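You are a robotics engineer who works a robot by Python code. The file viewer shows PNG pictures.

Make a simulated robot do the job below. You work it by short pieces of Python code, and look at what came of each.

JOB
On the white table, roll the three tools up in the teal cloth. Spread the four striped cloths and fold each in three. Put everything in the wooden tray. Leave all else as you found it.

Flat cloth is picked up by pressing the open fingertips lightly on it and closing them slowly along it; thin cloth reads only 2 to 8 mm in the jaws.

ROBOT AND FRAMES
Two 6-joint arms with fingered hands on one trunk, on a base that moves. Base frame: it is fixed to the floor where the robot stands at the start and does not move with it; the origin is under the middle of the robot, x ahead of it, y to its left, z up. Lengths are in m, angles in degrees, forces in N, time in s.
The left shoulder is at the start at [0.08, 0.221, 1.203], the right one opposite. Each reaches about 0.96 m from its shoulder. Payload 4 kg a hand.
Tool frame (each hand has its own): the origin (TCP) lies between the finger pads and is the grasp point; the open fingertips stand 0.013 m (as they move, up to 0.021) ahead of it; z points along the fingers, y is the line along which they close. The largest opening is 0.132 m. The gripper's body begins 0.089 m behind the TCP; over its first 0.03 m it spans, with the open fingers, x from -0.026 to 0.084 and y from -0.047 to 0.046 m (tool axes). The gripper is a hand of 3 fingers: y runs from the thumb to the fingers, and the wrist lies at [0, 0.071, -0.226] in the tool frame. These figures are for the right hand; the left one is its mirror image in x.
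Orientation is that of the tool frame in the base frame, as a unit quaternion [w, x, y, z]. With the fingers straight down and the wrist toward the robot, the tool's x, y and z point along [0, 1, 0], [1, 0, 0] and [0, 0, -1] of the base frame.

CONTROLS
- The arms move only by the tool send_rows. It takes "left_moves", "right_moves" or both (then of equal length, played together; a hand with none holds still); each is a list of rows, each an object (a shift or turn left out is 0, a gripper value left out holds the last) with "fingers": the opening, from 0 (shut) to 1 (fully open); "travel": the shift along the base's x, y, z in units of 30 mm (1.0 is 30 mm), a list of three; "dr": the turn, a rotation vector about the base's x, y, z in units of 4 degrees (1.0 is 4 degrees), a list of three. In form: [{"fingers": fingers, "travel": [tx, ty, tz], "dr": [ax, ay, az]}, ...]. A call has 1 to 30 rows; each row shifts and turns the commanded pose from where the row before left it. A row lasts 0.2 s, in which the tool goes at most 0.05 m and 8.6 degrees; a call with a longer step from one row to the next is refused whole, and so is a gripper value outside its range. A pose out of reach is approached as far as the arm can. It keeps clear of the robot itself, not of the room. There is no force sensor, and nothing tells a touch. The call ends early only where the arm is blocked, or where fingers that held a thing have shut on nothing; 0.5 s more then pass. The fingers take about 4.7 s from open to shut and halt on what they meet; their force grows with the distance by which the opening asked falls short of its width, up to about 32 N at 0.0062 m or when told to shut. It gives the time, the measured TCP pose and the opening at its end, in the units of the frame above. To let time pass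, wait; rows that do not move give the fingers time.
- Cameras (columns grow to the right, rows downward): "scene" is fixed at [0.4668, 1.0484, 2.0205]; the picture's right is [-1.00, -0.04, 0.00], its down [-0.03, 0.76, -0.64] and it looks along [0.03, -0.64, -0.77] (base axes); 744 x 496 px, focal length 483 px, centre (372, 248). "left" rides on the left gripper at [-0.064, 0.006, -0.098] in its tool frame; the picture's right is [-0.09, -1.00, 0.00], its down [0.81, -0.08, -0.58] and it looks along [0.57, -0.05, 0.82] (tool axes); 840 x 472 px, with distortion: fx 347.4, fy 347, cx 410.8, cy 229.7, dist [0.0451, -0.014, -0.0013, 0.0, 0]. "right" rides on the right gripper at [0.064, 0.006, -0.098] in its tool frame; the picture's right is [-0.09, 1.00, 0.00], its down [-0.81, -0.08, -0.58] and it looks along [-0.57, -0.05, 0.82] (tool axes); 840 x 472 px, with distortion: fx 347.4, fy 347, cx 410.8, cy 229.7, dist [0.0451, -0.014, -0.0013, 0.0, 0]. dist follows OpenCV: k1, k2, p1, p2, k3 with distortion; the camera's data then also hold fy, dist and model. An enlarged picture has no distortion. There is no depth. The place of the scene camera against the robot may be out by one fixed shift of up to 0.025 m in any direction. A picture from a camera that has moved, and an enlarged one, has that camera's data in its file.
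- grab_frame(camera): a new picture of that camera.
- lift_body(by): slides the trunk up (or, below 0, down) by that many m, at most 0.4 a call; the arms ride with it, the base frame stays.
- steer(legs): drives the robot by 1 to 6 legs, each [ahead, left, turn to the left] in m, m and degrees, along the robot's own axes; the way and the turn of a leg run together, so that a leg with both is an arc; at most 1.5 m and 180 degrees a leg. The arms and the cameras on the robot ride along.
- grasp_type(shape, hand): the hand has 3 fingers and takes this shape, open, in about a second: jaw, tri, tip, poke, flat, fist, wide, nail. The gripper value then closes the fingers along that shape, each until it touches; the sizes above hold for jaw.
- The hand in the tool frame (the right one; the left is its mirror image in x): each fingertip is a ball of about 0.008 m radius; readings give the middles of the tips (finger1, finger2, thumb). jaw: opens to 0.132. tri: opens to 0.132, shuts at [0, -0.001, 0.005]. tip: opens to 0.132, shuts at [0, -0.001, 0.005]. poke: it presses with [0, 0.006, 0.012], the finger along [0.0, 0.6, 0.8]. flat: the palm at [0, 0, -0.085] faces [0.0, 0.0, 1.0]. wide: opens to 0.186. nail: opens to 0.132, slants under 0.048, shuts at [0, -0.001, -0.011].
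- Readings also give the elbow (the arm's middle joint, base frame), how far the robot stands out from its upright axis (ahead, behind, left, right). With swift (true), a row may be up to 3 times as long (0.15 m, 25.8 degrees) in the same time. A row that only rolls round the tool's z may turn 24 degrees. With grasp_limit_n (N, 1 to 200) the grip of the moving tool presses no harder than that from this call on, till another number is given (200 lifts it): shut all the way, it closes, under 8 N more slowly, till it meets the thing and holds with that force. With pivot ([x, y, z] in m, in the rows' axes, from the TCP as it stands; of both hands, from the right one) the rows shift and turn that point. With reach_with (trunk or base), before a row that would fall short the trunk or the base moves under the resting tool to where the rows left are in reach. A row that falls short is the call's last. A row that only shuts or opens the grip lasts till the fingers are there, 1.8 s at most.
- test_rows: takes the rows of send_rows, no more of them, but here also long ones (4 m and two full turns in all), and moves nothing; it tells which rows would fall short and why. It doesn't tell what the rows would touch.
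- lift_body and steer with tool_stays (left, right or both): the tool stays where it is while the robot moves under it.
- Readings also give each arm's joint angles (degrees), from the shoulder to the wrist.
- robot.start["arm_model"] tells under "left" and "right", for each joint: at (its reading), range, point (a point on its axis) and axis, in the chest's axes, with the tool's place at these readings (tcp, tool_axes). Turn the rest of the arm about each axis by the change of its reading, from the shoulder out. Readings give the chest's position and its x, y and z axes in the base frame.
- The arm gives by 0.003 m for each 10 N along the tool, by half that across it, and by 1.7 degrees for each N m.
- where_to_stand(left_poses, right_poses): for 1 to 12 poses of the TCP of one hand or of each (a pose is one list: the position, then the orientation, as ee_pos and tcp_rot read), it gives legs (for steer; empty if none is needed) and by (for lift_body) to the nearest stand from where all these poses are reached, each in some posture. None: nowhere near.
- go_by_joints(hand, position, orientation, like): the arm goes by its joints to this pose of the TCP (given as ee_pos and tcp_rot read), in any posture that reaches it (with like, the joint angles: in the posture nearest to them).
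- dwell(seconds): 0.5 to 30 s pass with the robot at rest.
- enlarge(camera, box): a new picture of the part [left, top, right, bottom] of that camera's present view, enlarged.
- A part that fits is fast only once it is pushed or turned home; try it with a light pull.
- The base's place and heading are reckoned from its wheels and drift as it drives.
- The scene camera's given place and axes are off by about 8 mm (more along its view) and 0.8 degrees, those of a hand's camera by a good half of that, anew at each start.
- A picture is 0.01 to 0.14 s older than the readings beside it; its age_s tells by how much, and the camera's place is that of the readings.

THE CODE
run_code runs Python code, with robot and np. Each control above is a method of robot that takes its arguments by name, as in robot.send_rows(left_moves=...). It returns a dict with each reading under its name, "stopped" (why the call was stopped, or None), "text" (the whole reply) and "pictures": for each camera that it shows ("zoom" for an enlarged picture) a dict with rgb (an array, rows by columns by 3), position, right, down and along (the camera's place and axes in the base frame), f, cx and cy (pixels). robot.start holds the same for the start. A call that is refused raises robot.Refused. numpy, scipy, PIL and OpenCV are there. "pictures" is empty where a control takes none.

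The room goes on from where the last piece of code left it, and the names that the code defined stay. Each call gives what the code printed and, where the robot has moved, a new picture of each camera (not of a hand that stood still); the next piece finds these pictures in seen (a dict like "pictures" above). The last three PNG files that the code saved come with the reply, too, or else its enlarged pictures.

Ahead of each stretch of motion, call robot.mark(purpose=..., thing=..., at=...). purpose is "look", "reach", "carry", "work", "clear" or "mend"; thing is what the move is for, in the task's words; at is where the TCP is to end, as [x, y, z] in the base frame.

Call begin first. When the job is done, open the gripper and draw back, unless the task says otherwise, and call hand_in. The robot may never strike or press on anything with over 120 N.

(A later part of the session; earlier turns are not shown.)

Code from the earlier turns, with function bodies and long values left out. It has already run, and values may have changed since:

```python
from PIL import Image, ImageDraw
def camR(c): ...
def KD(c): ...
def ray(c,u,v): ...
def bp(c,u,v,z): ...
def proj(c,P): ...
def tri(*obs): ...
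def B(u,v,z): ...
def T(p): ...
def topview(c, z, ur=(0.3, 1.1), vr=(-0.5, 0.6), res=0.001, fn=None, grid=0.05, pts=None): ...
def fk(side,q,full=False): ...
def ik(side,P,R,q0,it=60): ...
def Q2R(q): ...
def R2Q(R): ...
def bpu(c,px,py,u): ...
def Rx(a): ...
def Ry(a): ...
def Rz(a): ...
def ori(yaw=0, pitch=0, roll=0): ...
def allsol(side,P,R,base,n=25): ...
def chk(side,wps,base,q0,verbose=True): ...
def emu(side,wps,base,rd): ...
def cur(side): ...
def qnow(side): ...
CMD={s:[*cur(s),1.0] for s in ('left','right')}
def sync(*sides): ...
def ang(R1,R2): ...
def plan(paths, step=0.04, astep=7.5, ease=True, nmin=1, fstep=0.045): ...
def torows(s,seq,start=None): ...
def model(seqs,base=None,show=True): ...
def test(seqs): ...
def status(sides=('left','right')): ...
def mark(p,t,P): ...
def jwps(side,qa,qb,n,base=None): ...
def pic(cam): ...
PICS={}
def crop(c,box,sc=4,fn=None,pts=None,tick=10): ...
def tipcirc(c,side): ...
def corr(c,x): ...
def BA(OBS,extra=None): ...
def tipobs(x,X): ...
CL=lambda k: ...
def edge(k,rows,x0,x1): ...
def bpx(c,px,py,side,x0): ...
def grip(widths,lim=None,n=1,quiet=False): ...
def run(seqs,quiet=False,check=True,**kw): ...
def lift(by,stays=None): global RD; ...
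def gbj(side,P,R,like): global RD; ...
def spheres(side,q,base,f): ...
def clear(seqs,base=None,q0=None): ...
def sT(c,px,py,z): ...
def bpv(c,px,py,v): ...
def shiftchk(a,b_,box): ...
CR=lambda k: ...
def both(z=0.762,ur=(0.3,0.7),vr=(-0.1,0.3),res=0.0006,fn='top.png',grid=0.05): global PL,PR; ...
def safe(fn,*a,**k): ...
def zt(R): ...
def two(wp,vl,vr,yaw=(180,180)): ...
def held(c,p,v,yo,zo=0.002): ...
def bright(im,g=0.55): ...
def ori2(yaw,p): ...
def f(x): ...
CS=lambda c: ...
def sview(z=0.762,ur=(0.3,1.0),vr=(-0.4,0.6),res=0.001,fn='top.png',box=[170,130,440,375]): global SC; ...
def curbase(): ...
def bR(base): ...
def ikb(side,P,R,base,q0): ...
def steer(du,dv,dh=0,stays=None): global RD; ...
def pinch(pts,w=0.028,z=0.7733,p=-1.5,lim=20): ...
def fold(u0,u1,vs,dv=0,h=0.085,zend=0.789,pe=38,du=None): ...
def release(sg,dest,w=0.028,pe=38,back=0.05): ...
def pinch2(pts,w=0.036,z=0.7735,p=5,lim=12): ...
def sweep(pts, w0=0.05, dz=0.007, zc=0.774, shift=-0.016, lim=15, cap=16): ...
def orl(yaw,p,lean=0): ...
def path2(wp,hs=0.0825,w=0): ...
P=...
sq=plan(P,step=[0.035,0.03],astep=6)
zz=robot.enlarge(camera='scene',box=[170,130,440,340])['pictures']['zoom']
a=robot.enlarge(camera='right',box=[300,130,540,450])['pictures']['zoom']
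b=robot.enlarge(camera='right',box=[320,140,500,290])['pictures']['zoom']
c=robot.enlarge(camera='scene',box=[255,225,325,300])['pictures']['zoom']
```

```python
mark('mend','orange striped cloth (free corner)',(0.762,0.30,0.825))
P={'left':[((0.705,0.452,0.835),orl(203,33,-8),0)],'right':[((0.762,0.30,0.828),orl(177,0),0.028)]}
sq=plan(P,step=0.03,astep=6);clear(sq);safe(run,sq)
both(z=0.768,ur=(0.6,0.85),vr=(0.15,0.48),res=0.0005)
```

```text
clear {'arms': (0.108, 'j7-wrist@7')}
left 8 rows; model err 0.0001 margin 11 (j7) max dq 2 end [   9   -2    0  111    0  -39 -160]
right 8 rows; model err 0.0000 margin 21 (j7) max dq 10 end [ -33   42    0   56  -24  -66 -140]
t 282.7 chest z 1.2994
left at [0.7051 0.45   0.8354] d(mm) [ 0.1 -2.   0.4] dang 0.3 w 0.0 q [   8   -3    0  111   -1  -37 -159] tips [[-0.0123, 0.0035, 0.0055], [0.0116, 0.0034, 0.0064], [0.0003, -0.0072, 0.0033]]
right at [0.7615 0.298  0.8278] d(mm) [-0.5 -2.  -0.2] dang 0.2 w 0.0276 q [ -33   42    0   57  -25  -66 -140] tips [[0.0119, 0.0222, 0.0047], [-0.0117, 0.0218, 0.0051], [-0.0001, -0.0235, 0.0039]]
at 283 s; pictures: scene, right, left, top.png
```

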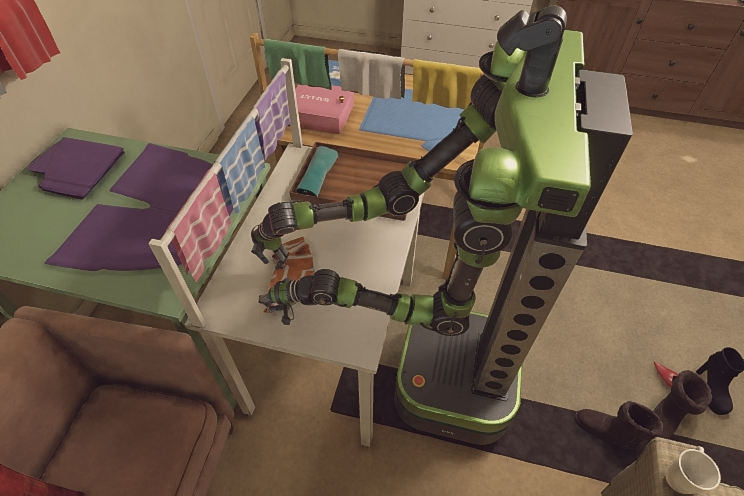

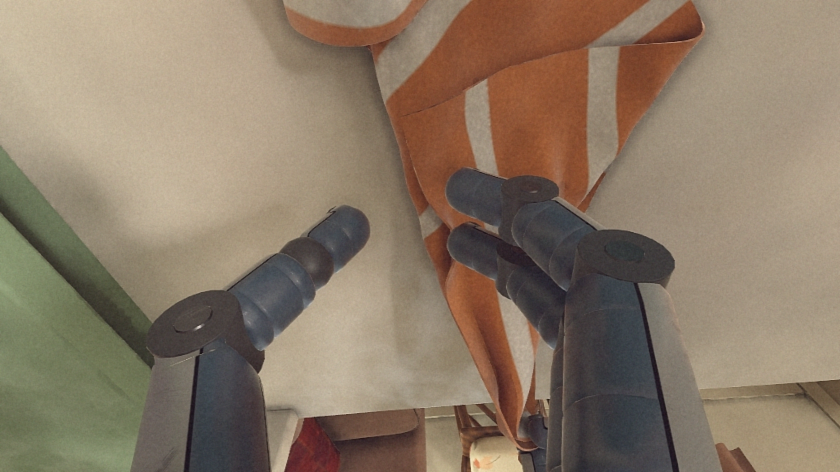

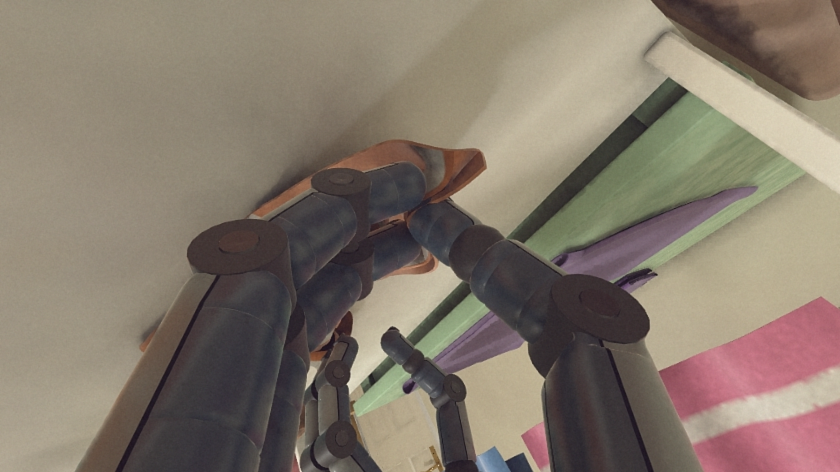

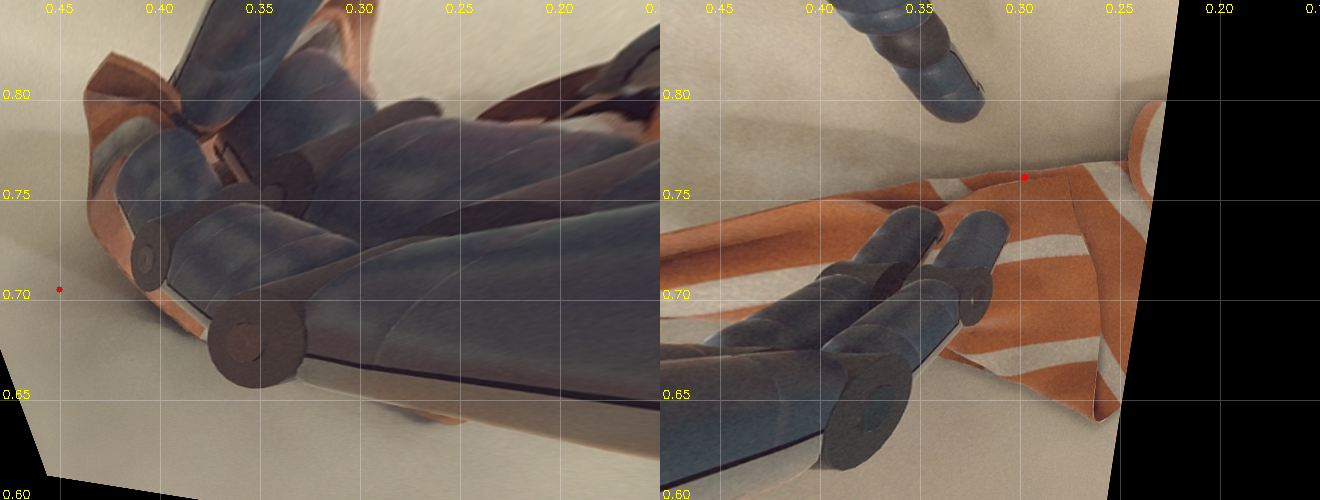

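```python
mark('mend','orange striped cloth (free corner)',(0.742,0.308,0.775))
sq=plan({'right':[((0.742,0.308,0.79),orl(184,0),0.031),((0.742,0.308,0.7752),orl(184,0),0.031)]},step=[0.016,0.006]);clear(sq);safe(run,sq)
safe(grip,{'right':0},20)
a0=pic('right')['rgb']
sq=plan({'right':[((0.74,0.302,0.815),orl(182,4),0)]},step=0.014);safe(run,sq)
Image.fromarray(np.hstack([a0,pic('right')['rgb']])).save('a.png')
c=robot.enlarge(camera='scene',box=[245,225,335,315])['pictures']['zoom'];Image.fromarray(c['rgb']).save('c.png')
```

```text
clear {'arms': (0.079, 'palm-wrist@6')}
right 7 rows; model err 0.0001 margin 27 (j7) max dq 2 end [ -34   39    0   54  -22  -58 -144]
t 284.3 chest z 1.2995
right at [0.7417 0.3054 0.7769] d(mm) [-0.3 -2.6  1.7] dang 0.2 w 0.03 q [ -34   38    0   54  -22  -58 -144] tips [[0.0117, 0.0232, 0.0057], [-0.0127, 0.023, 0.0048], [0.0, -0.0239, 0.0038]]
right 1 rows; model err 0.0000 margin 28 (j7) max dq 1 end [ -34   39    0   53  -22  -58 -144]
t 286.3 chest z 1.2995
right at [0.7425 0.3055 0.7778] d(mm) [ 0.5 -2.5  2.6] dang 0.0 w 0.0 q [ -34   38    0   54  -22  -58 -144] tips [[0.0115, 0.0113, 0.0058], [-0.0122, 0.0069, 0.0068], [-0.0002, -0.0088, 0.0052]]
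right 4 rows; model err 0.0001 margin 28 (j7) max dq 4 end [ -35   35    0   65  -25  -64 -143]
t 287.7 chest z 1.2994
right at [0.7396 0.2994 0.8152] d(mm) [-0.4 -2.6  0.2] dang 0.1 w 0.0 q [ -35   34    0   66  -25  -64 -144] tips [[0.0117, 0.0104, 0.0069], [-0.0123, 0.006, 0.0061], [0.0002, -0.0071, 0.005]]
at 288 s; pictures: scene, right, a.png, c.png
```

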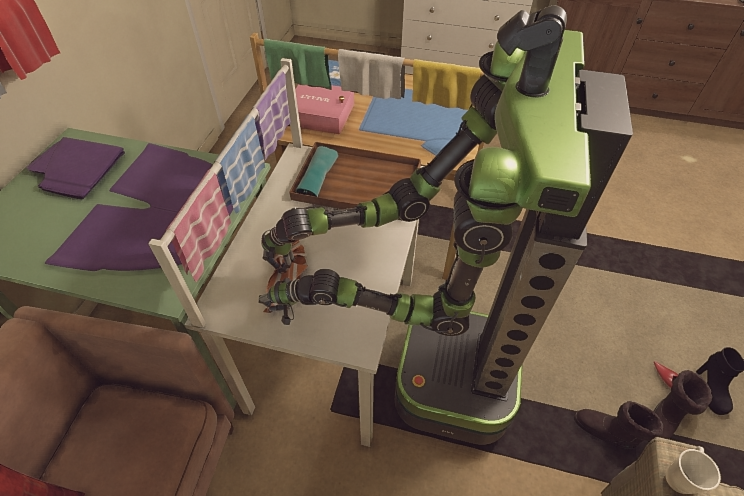

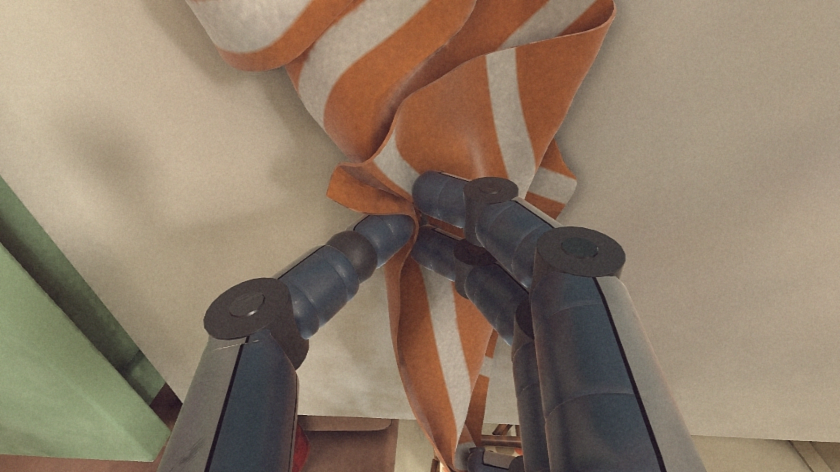

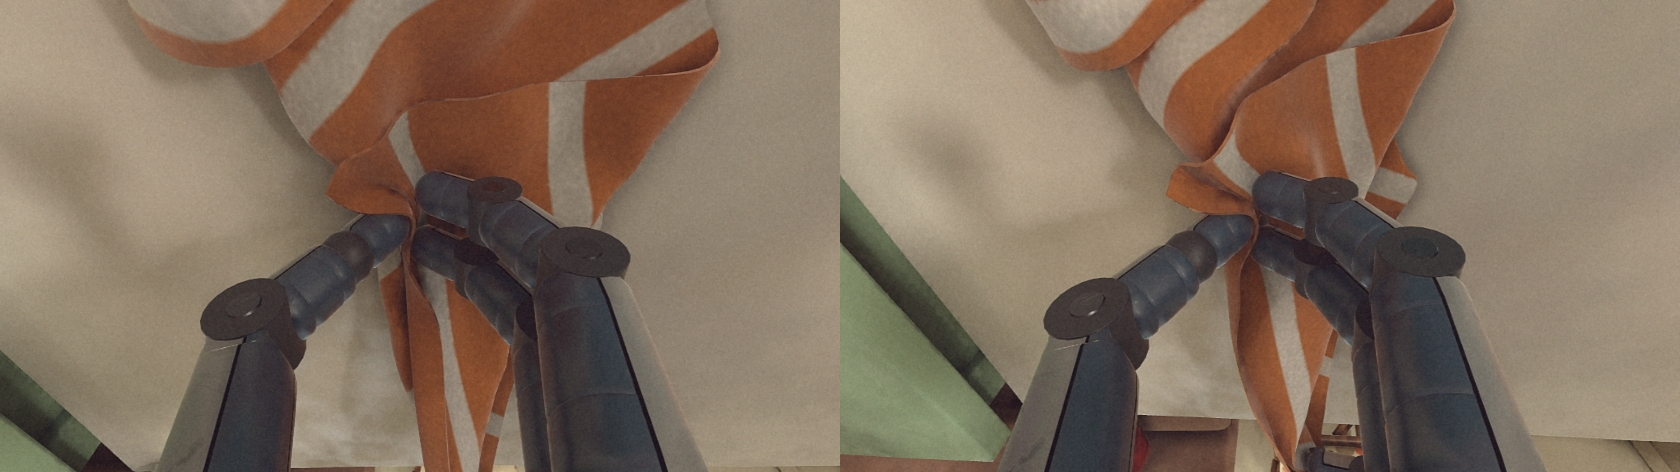

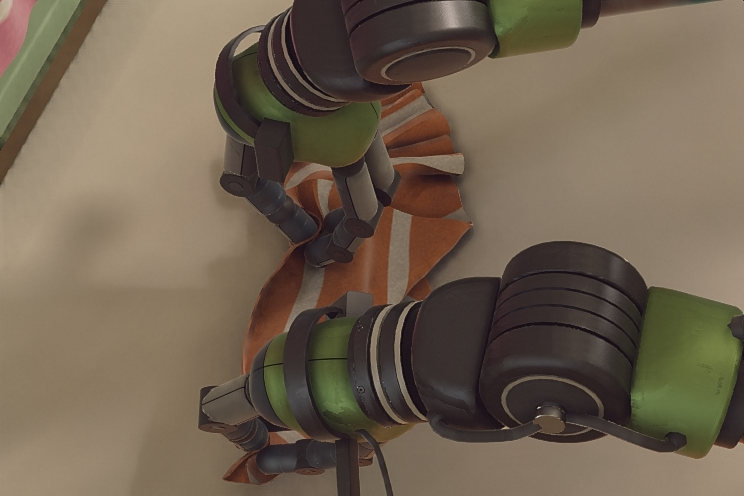

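```python
a=robot.enlarge(camera='right',box=[270,60,520,280])['pictures']['zoom'];Image.fromarray(a['rgb']).save('a.png')
b=robot.enlarge(camera='left',box=[270,260,480,420])['pictures']['zoom'];Image.fromarray(b['rgb']).save('b.png')
Image.fromarray(pic('left')['rgb']).save('c.png')
```

```text
at 288 s; pictures: a.png, b.png, c.png
```

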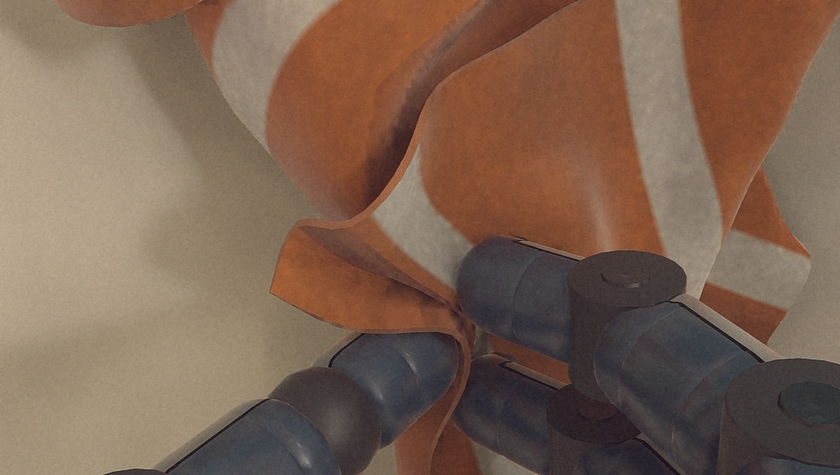

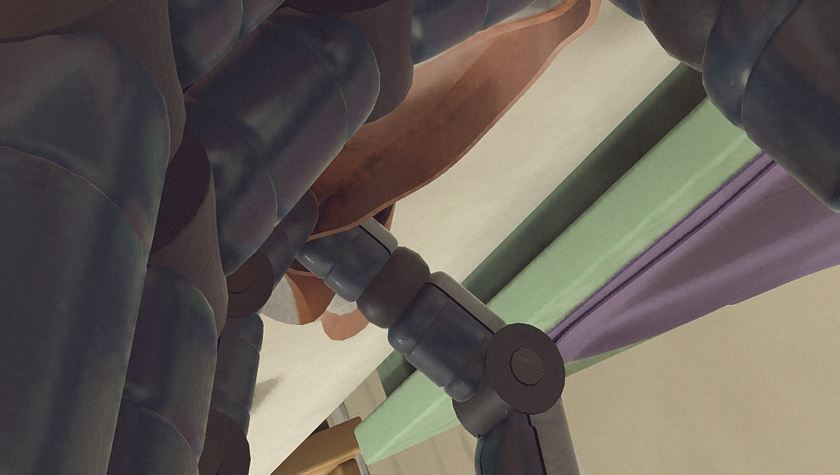

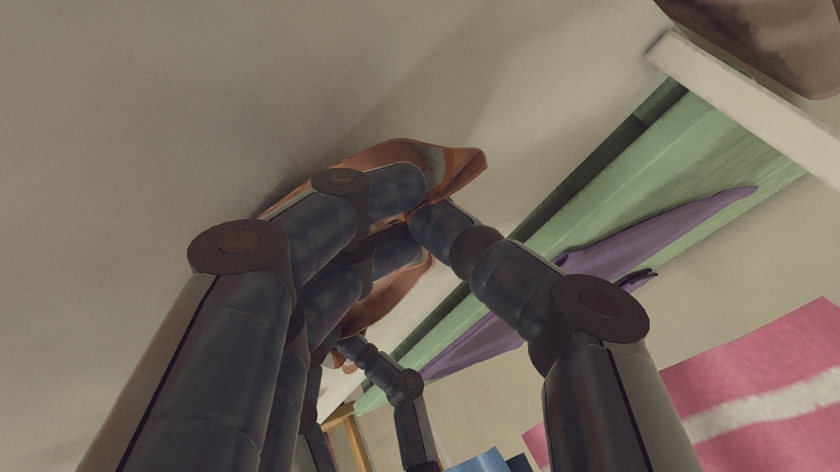

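```python
mark('mend','orange striped cloth (lift by two corners)',(0.73,0.24,0.96))
P={'left':[((0.722,0.405,0.96),orl(198,28,-3),0)],'right':[((0.728,0.245,0.96),orl(178,22),0)]}
sq=plan(P,step=0.025,astep=6);clear(sq);safe(run,sq)
c=robot.enlarge(camera='scene',box=[215,185,345,335])['pictures']['zoom'];Image.fromarray(c['rgb']).save('c.png')
```

```text
clear {'arms': (0.03, 'wrist-wrist@7')}
left 8 rows; model err 0.0000 margin 13 (j7) max dq 4 end [  -1   10    0  121  -11  -66 -159]
right 8 rows; model err 0.0000 margin 23 (j7) max dq 6 end [ -35   26    0  100  -33  -72 -149]
t 289.9 chest z 1.2994
left at [0.7215 0.4022 0.9604] d(mm) [-0.5 -2.8  0.4] dang 0.1 w 0.0 q [  -2    9    0  121  -12  -65 -158] tips [[-0.0123, 0.0035, 0.0055], [0.0116, 0.0034, 0.0064], [0.0003, -0.0072, 0.0033]]
right at [0.7276 0.2426 0.9596] d(mm) [-0.4 -2.4 -0.4] dang 0.3 w 0.0 q [ -35   25    0  100  -33  -72 -148] tips [[0.0125, 0.0095, 0.0059], [-0.0123, 0.006, 0.0061], [0.0002, -0.0071, 0.005]]
at 290 s; pictures: scene, right, left, c.png
```

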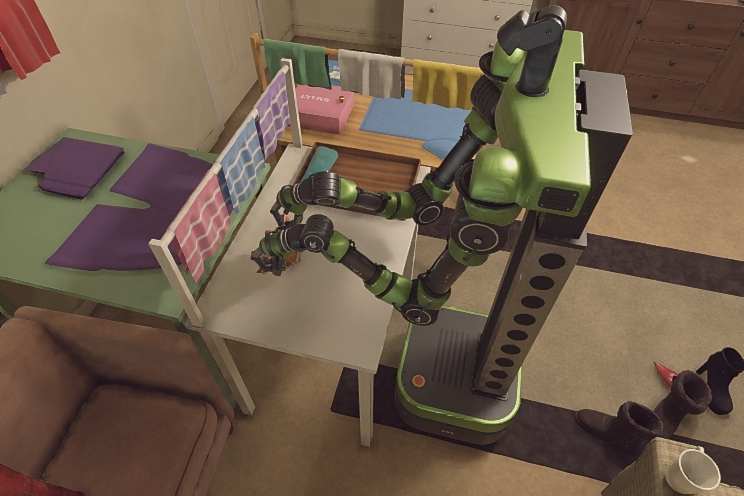

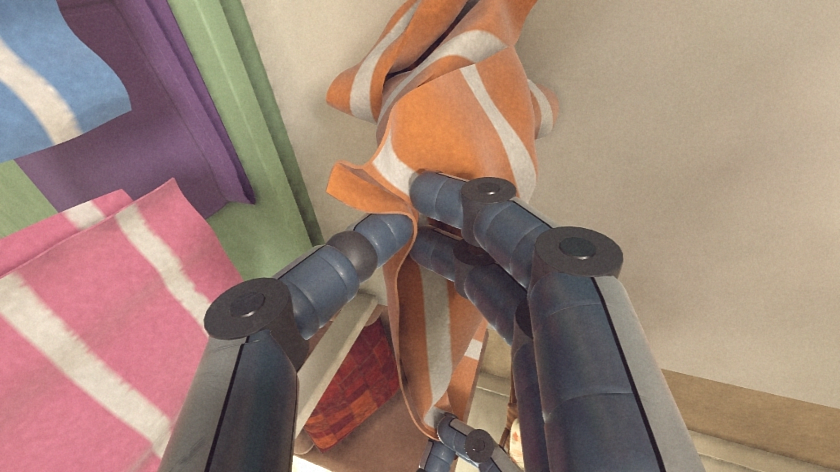

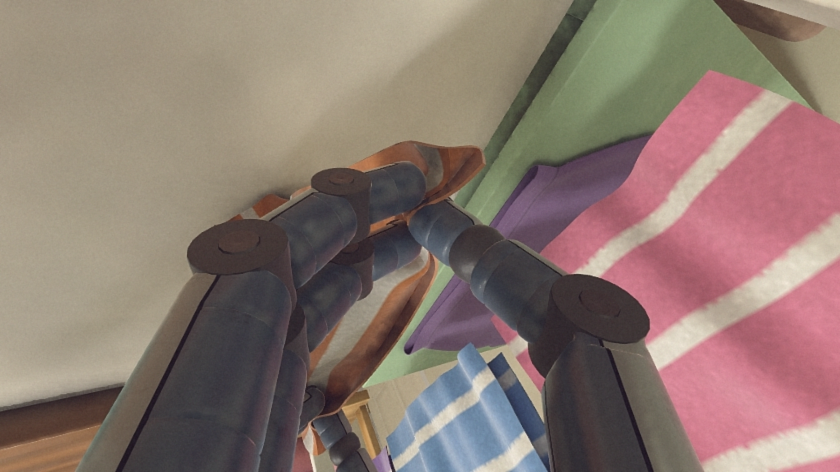

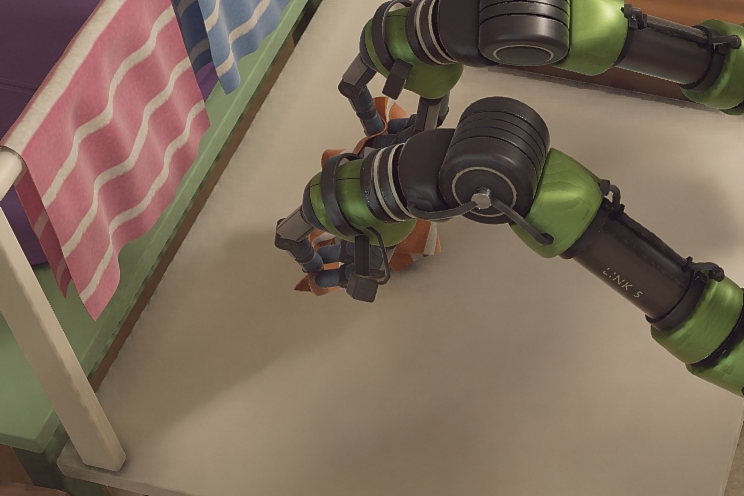

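```python
mark('mend','orange striped cloth (lift by two corners)',(0.76,0.12,1.215))
hs=0.081
wp=[(0.735,0.27,1.09,40,195,174),(0.77,0.20,1.22,56,190,172)]
sq=plan(path2(wp,hs),step=0.035,astep=6);clear(sq);safe(run,sq)
c=robot.enlarge(camera='scene',box=[195,110,345,300])['pictures']['zoom'];Image.fromarray(c['rgb']).save('c.png')
```

```text
clear {'arms': (0.016, 'wrist-wrist@4')}
left 10 rows; model err 0.0000 margin 12 (j7) max dq 3 end [ -20   31    0  126  -29  -63 -160]
right 10 rows; model err 0.0000 margin 12 (j7) max dq 4 end [ -24   32    0  123  -33  -63 -160]
t 293.1 chest z 1.2994
left at [0.7697 0.2782 1.2205] d(mm) [-0.3 -2.8  0.5] dang 0.1 w 0.0 q [ -20   30    0  126  -30  -63 -160] tips [[-0.0123, 0.0035, 0.0055], [0.0116, 0.0034, 0.0064], [0.0003, -0.0072, 0.0033]]
right at [0.7698 0.116  1.2197] d(mm) [-0.2 -3.  -0.3] dang 0.2 w 0.0 q [ -24   31    0  124  -33  -62 -160] tips [[0.0124, 0.0092, 0.005], [-0.0123, 0.006, 0.0061], [0.0002, -0.0071, 0.005]]
at 293 s; pictures: scene, right, left, c.png
```

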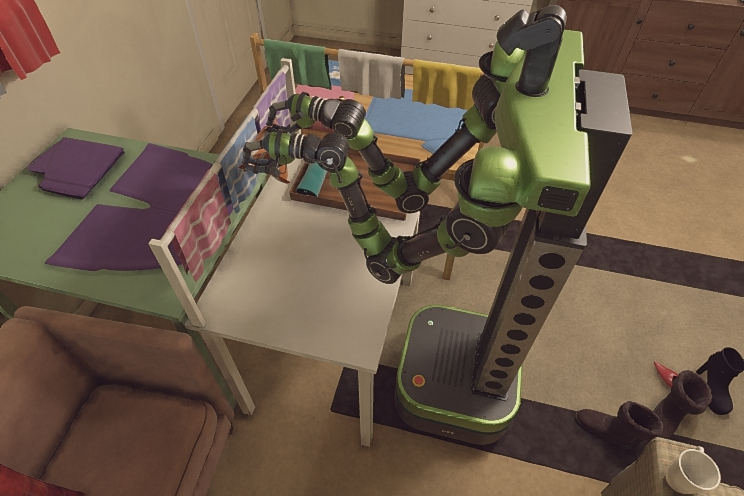

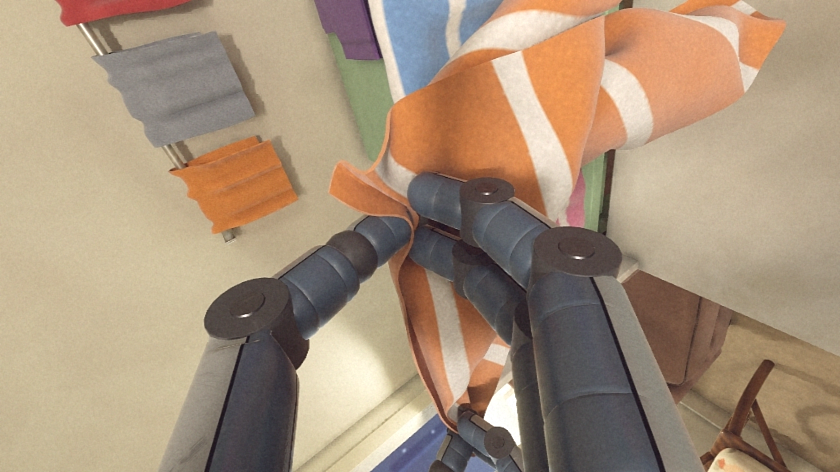

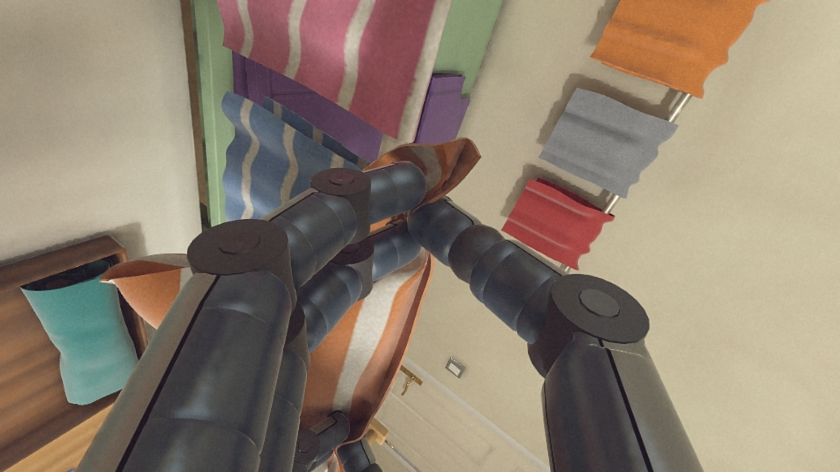

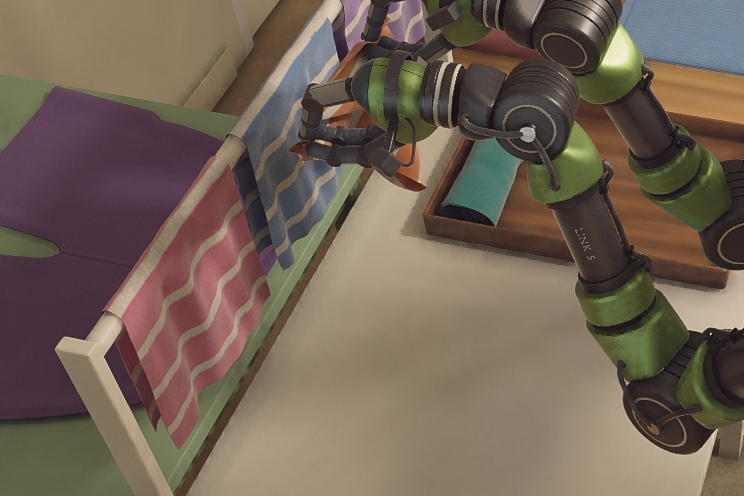

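```python
a=robot.enlarge(camera='right',box=[320,0,840,290])['pictures']['zoom'];Image.fromarray(a['rgb']).save('a.png')
b=robot.enlarge(camera='right',box=[350,230,560,472])['pictures']['zoom'];Image.fromarray(b['rgb']).save('b.png')
c=robot.enlarge(camera='scene',box=[235,110,315,200])['pictures']['zoom'];Image.fromarray(c['rgb']).save('c.png')
R_=CR(pic('right'));L_=CL(pic('left'));S_=CS(pic('scene'))
p,e=tri((R_,783,22),(L_,104,277),(S_,290,182));print(T(p),e)
```

```text
[0.7475 0.1078 1.0044] [0.0007, 0.0005, 0.0008]
at 295 s; pictures: a.png, b.png, c.png
```

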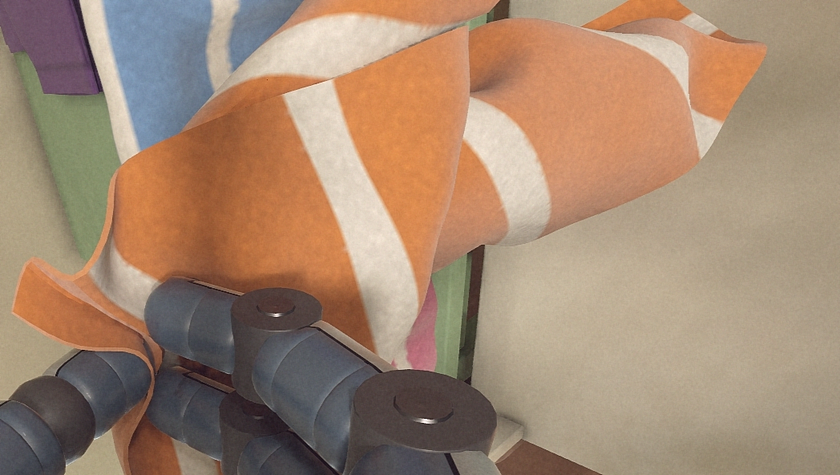

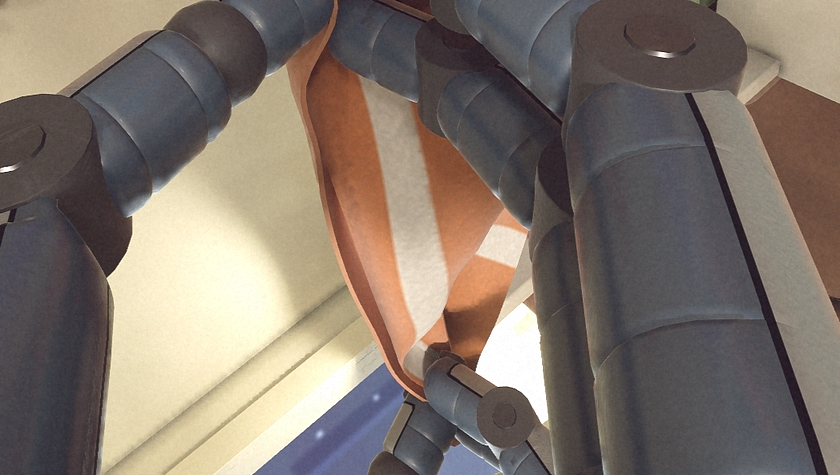

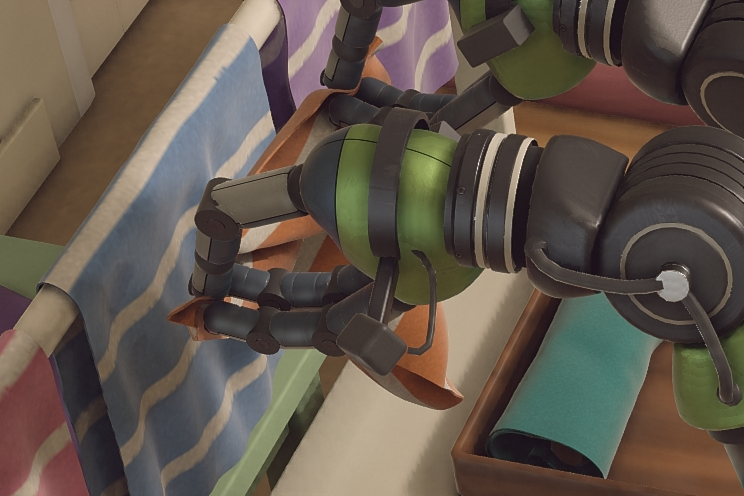

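```python
mark('mend','orange striped cloth (let the caught edge slip)',(0.77,0.098,1.22))
sq=plan({'right':[((0.77,0.099,1.22),orl(170,56),0)]},step=0.007)
safe(run,sq,grasp_limit_n=2)
b=robot.enlarge(camera='right',box=[350,230,560,472])['pictures']['zoom'];Image.fromarray(b['rgb']).save('b.png')
c=robot.enlarge(camera='scene',box=[225,110,315,230])['pictures']['zoom'];Image.fromarray(c['rgb']).save('c.png');status()
```

```text
right 4 rows; model err 0.0001 margin 12 (j7) max dq 1 end [ -22   31    0  124  -32  -63 -159]
t 296.3 chest z 1.2994
right at [0.7689 0.0979 1.2189] d(mm) [-1.1 -1.1 -1.1] dang 0.4 w 0.0 q [ -22   30    0  125  -32  -63 -159] tips [[0.0124, 0.0092, 0.005], [-0.012, 0.0066, 0.0061], [0.0002, -0.0057, 0.0055]]
left at [0.7696 0.2773 1.22  ] d(mm) [-0.4 -3.7  0. ] dang 0.2 w 0.0 q [ -20   30    0  126  -30  -63 -160] tips [[-0.0123, 0.0035, 0.0055], [0.0117, 0.0043, 0.0058], [0.0003, -0.0072, 0.0033]]
right at [0.7689 0.0979 1.2189] d(mm) [-1.1 -1.1 -1.1] dang 0.4 w 0.0 q [ -22   30    0  125  -32  -63 -159] tips [[0.0124, 0.0092, 0.005], [-0.012, 0.0066, 0.0061], [0.0002, -0.0057, 0.0055]]
at 297 s; pictures: scene, right, b.png, c.png
```

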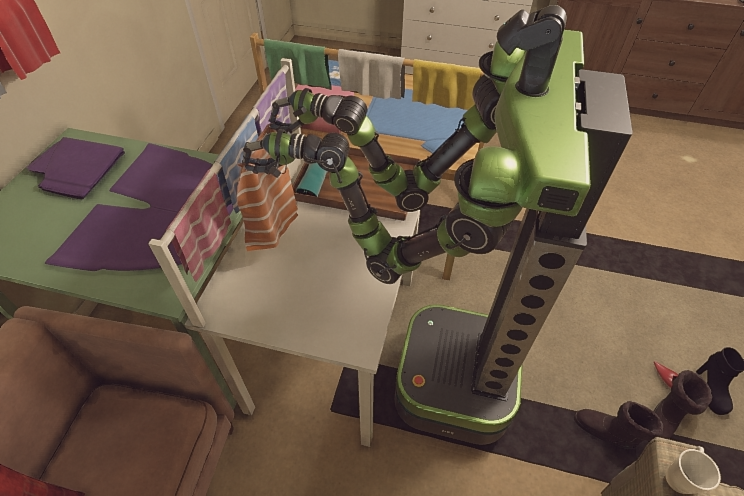

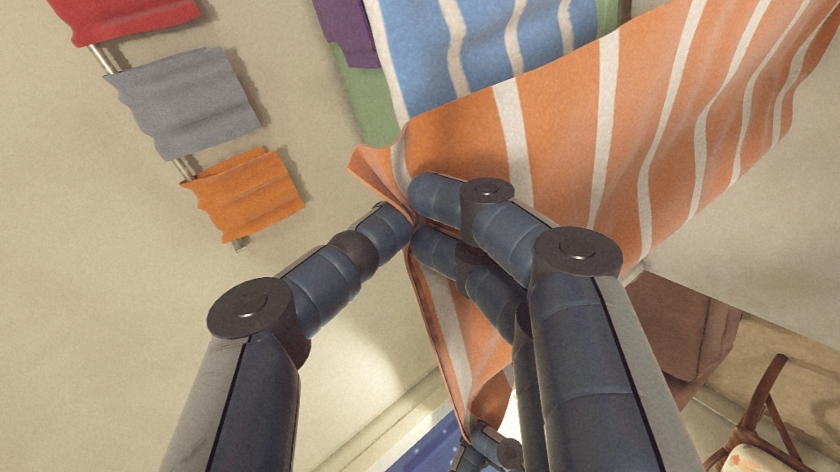

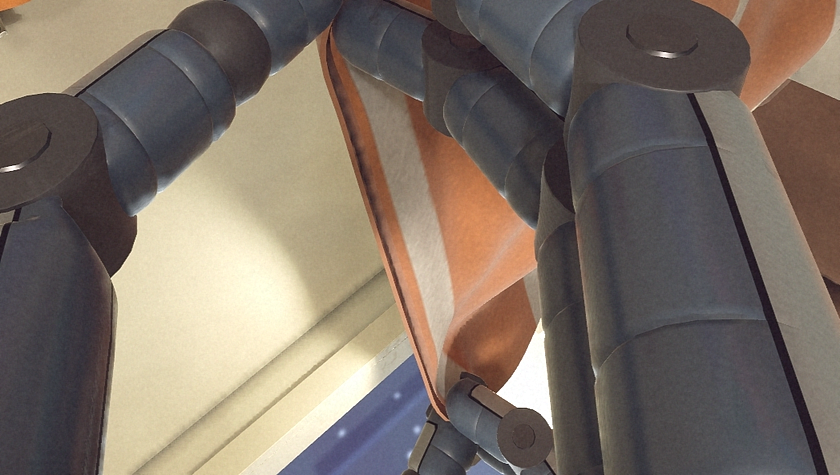

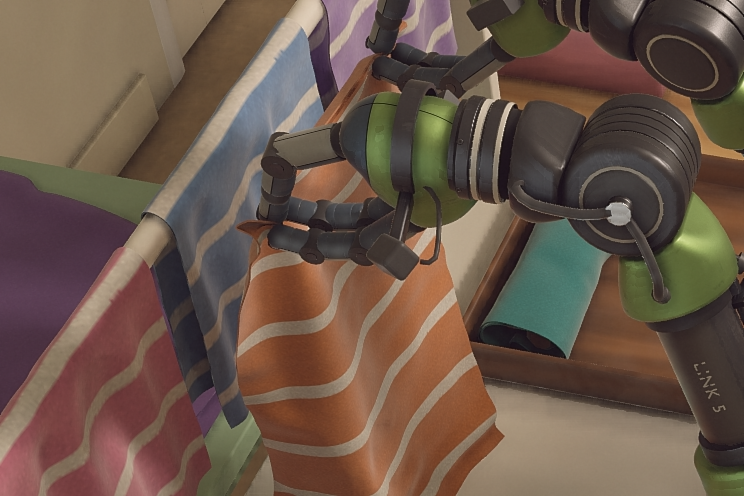

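```python
PICS['railL']=pic('left');PICS['railR']=pic('right')
vc=0.186;hs=0.086
wpD=[(0.825,vc,1.185,58,190,171),(0.78,vc,1.135,54,188,172),(0.67,vc,1.04,46,185,174),(0.54,vc,0.92,38,182,175),(0.43,vc,0.82,32,180,176),(0.394,vc,0.788,32,180,176)]
sq=plan(path2(wpD,hs),step=[0.022,0.022,0.03,0.03,0.028,0.014],astep=6);clear(sq);print(model(sq))
```

```text
clear {'table': (0.042, 'r.k1@26'), 'arms': (0.029, 'wrist-wrist@2')}
left 27 rows; model err 0.0000 margin 8 (j4) max dq 6 end [-71 -39   0 129 -71 -73 -96]
right 27 rows; model err 0.0000 margin 9 (j4) max dq 6 end [-73 -36   0 128 -71 -77 -94]
{'left': (np.float64(1.056441239035361e-05), np.float64(7.990763949617872)), 'right': (np.float64(9.599412463678979e-06), np.float64(9.158891153355654))}
at 300 s; pictures: none, as the robot has not moved
```

```python
mark('mend','orange striped cloth (spread again)',(0.394,0.1,0.788))
safe(run,sq,grasp_limit_n=20)
sview(ur=(0.3,0.95),vr=(-0.1,0.55),res=0.001);
```

```text
left 27 rows; model err 0.0000 margin 8 (j4) max dq 6 end [-71 -39   0 129 -71 -73 -96]
right 27 rows; model err 0.0000 margin 9 (j4) max dq 6 end [-73 -36   0 128 -71 -77 -94]
t 306.5 chest z 1.2994
left at [0.3927 0.2695 0.7889] d(mm) [-1.3 -2.5  0.9] dang 0.2 w 0.0 q [-72 -38   0 128 -71 -73 -96] tips [[-0.0123, 0.0035, 0.0055], [0.0123, 0.0024, 0.0057], [0.0003, -0.0072, 0.0033]]
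right at [0.3932 0.0977 0.7882] d(mm) [-0.8 -2.3  0.2] dang 0.3 w 0.0 q [-73 -37   0 128 -71 -76 -93] tips [[0.0122, 0.0066, 0.0049], [-0.0126, 0.0063, 0.0064], [0.0002, -0.0051, 0.004]]
at 306 s; pictures: scene, right, left, top.png
```

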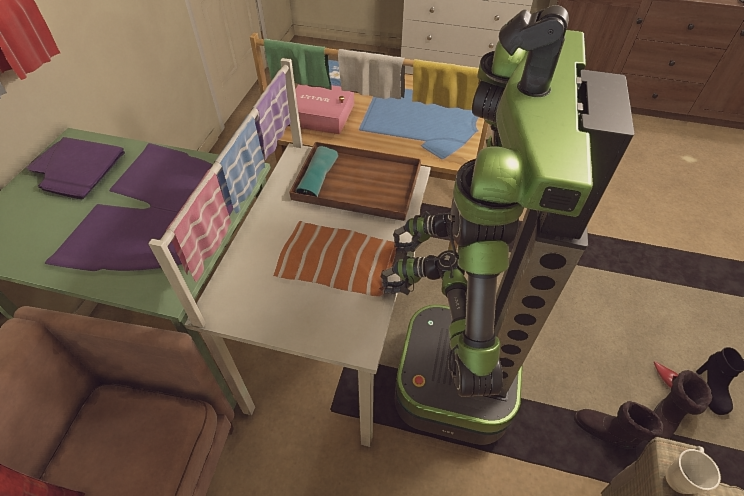

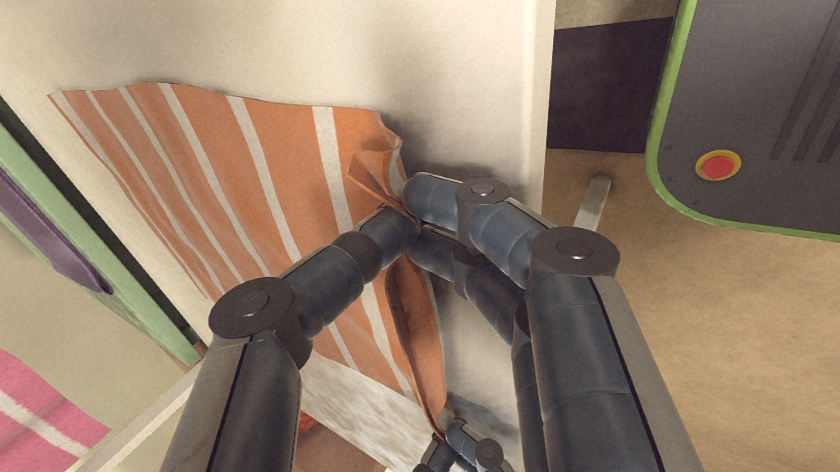

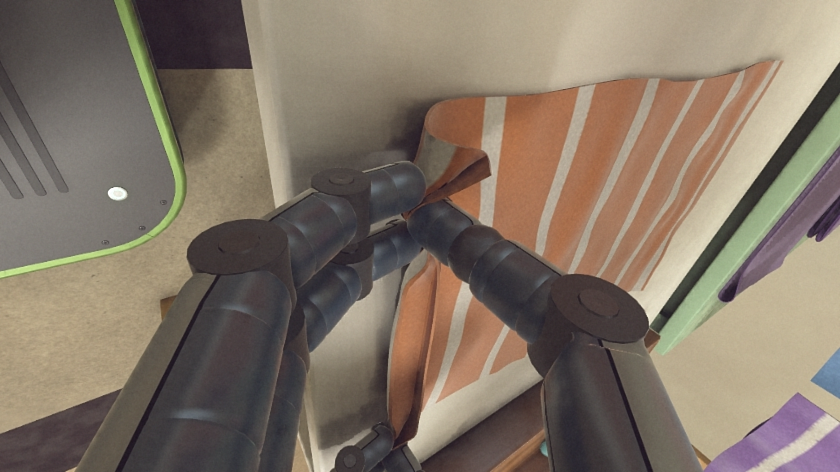

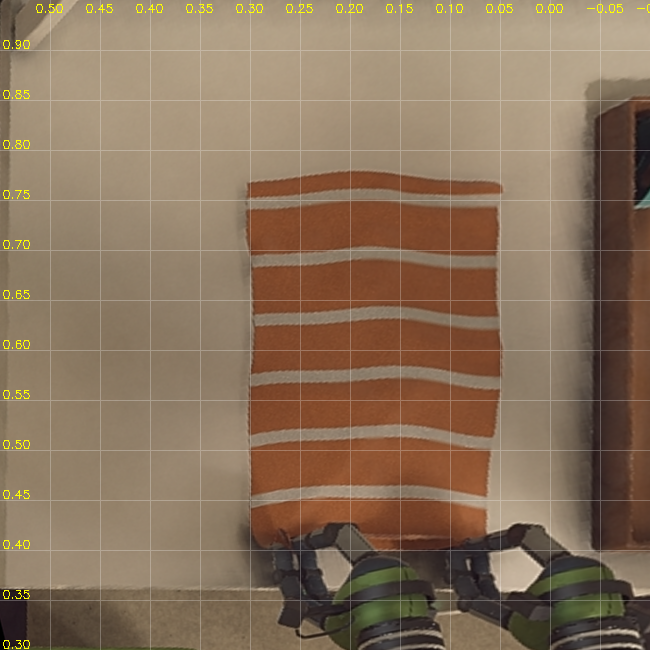

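```python
release(1,{'left':((0.752,0.264,0.825),ori(180,0)),'right':((0.752,0.092,0.825),ori(175,0))},pe=32,back=0.04)
both(ur=(0.62,0.85),vr=(0.0,0.35),res=0.0005)
sview(ur=(0.3,0.85),vr=(-0.05,0.4),res=0.001,fn='s.png');
```

```text
clear {'table': (0.046, 'l.k2@0'), 'arms': (0.046, 'wrist-wrist@21')}
left 22 rows; model err 0.0001 margin 4 (j4) max dq 11 end [ -15   26    0   84  -10  -71 -165]
right 22 rows; model err 0.0000 margin 6 (j4) max dq 11 end [ -15   26    0   84  -13  -72 -160]
t 312.5 chest z 1.2995
left at [0.7516 0.2611 0.8255] d(mm) [-0.4 -2.9  0.5] dang 0.3 w 0.0265 q [ -15   25    0   84  -10  -71 -165] tips [[-0.0115, 0.021, 0.006], [0.0122, 0.0229, 0.0064], [0.0, -0.0229, 0.0037]]
right at [0.7513 0.0895 0.8247] d(mm) [-0.7 -2.5 -0.3] dang 0.2 w 0.0278 q [ -15   25    0   84  -13  -72 -160] tips [[0.0116, 0.0218, 0.0052], [-0.0118, 0.0215, 0.0056], [0.0004, -0.0226, 0.0034]]
at 313 s; pictures: scene, right, left, top.png, s.png
```

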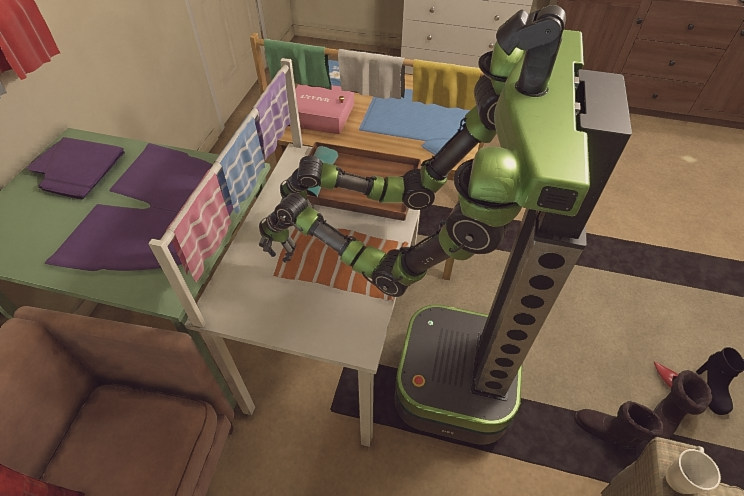

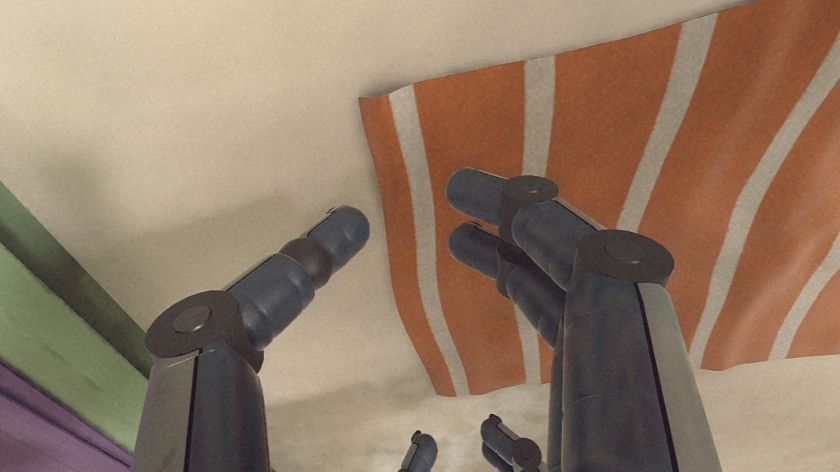

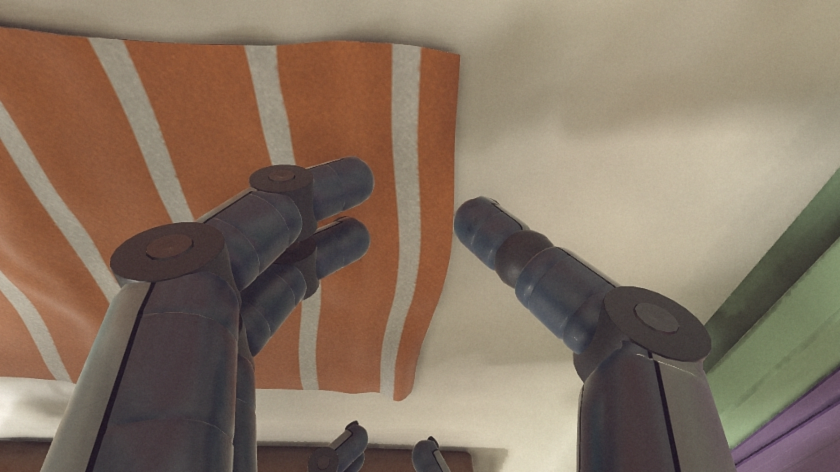

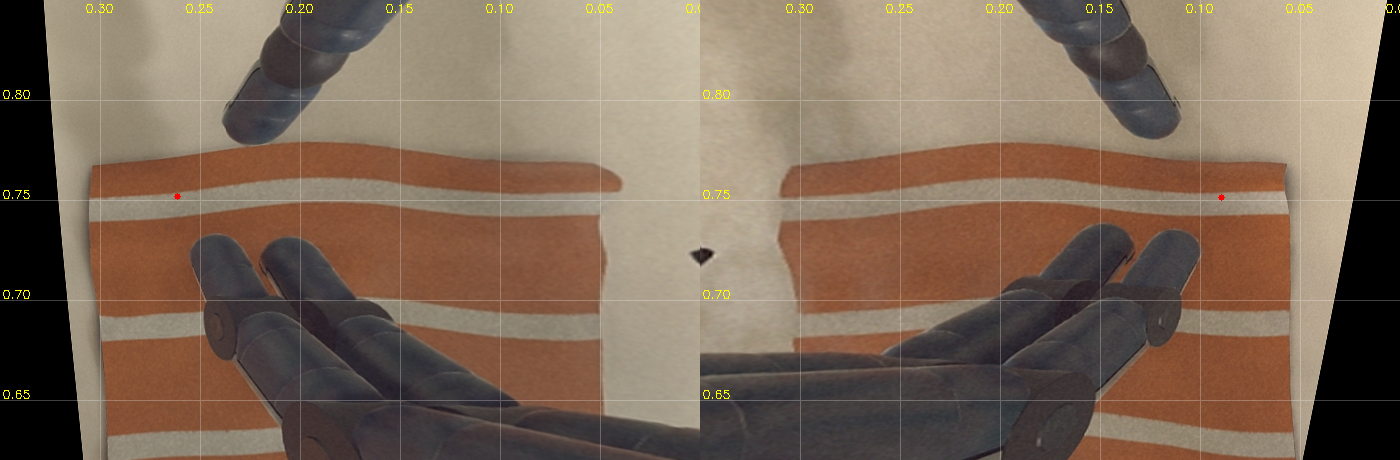

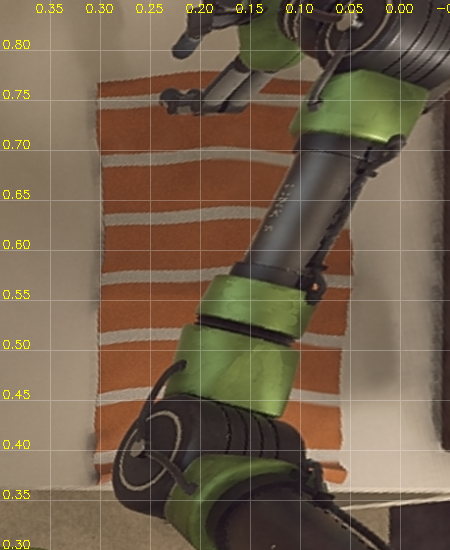

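```python
for s in CMD: CMD[s][0]=CMD[s][0]+np.array([-0.0004,-0.0026,0])
mark('reach','far hem of the orange striped cloth',(0.754,0.095,0.7733))
pinch({'left':(0.755,0.264),'right':(0.754,0.095)})
both(ur=(0.33,0.85),vr=(0.0,0.35),res=0.0008)
sview(ur=(0.3,0.85),vr=(-0.05,0.4),res=0.001,fn='s.png');
```

```text
clear {'arms': (0.043, 'wrist-wrist@5')}
left 6 rows; model err 0.0001 margin 7 (j7) max dq 3 end [ -15   25    0   76  -10  -64 -164]
right 6 rows; model err 0.0001 margin 12 (j7) max dq 3 end [ -15   25    0   76  -14  -65 -158]
t 314.4 chest z 1.2995
left at [0.7552 0.263  0.7746] d(mm) [ 0.2 -1.   1.3] dang 0.3 w 0.027 q [ -15   25    0   76  -10  -64 -164] tips [[-0.012, 0.0214, 0.0049], [0.0122, 0.0229, 0.0064], [0.0, -0.0229, 0.0037]]
right at [0.7543 0.0952 0.7745] d(mm) [0.3 0.2 1.2] dang 0.4 w 0.0282 q [ -15   25    0   76  -14  -65 -158] tips [[0.0116, 0.0218, 0.0052], [-0.0117, 0.0223, 0.0051], [0.0004, -0.0226, 0.0034]]
left 1 rows; model err 0.0000 margin 8 (j7) max dq 1 end [ -15   25    0   76  -10  -64 -164]
right 1 rows; model err 0.0000 margin 14 (j7) max dq 1 end [ -15   26    0   76  -14  -65 -158]
t 316.4 chest z 1.2994
left at [0.7557 0.2631 0.7757] d(mm) [ 0.7 -0.9  2.4] dang 0.5 w 0.0 q [ -15   25    0   76  -10  -64 -164] tips [[-0.0124, 0.0076, 0.006], [0.0122, 0.0055, 0.0065], [0.0003, -0.0089, 0.0054]]
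right at [0.7551 0.0956 0.7757] d(mm) [1.1 0.6 2.4] dang 0.4 w 0.0 q [ -15   25    0   76  -14  -65 -158] tips [[0.0124, 0.0044, 0.0056], [-0.0123, 0.0065, 0.0065], [0.0001, -0.0099, 0.0049]]
at 316 s; pictures: scene, right, left, top.png, s.png
```

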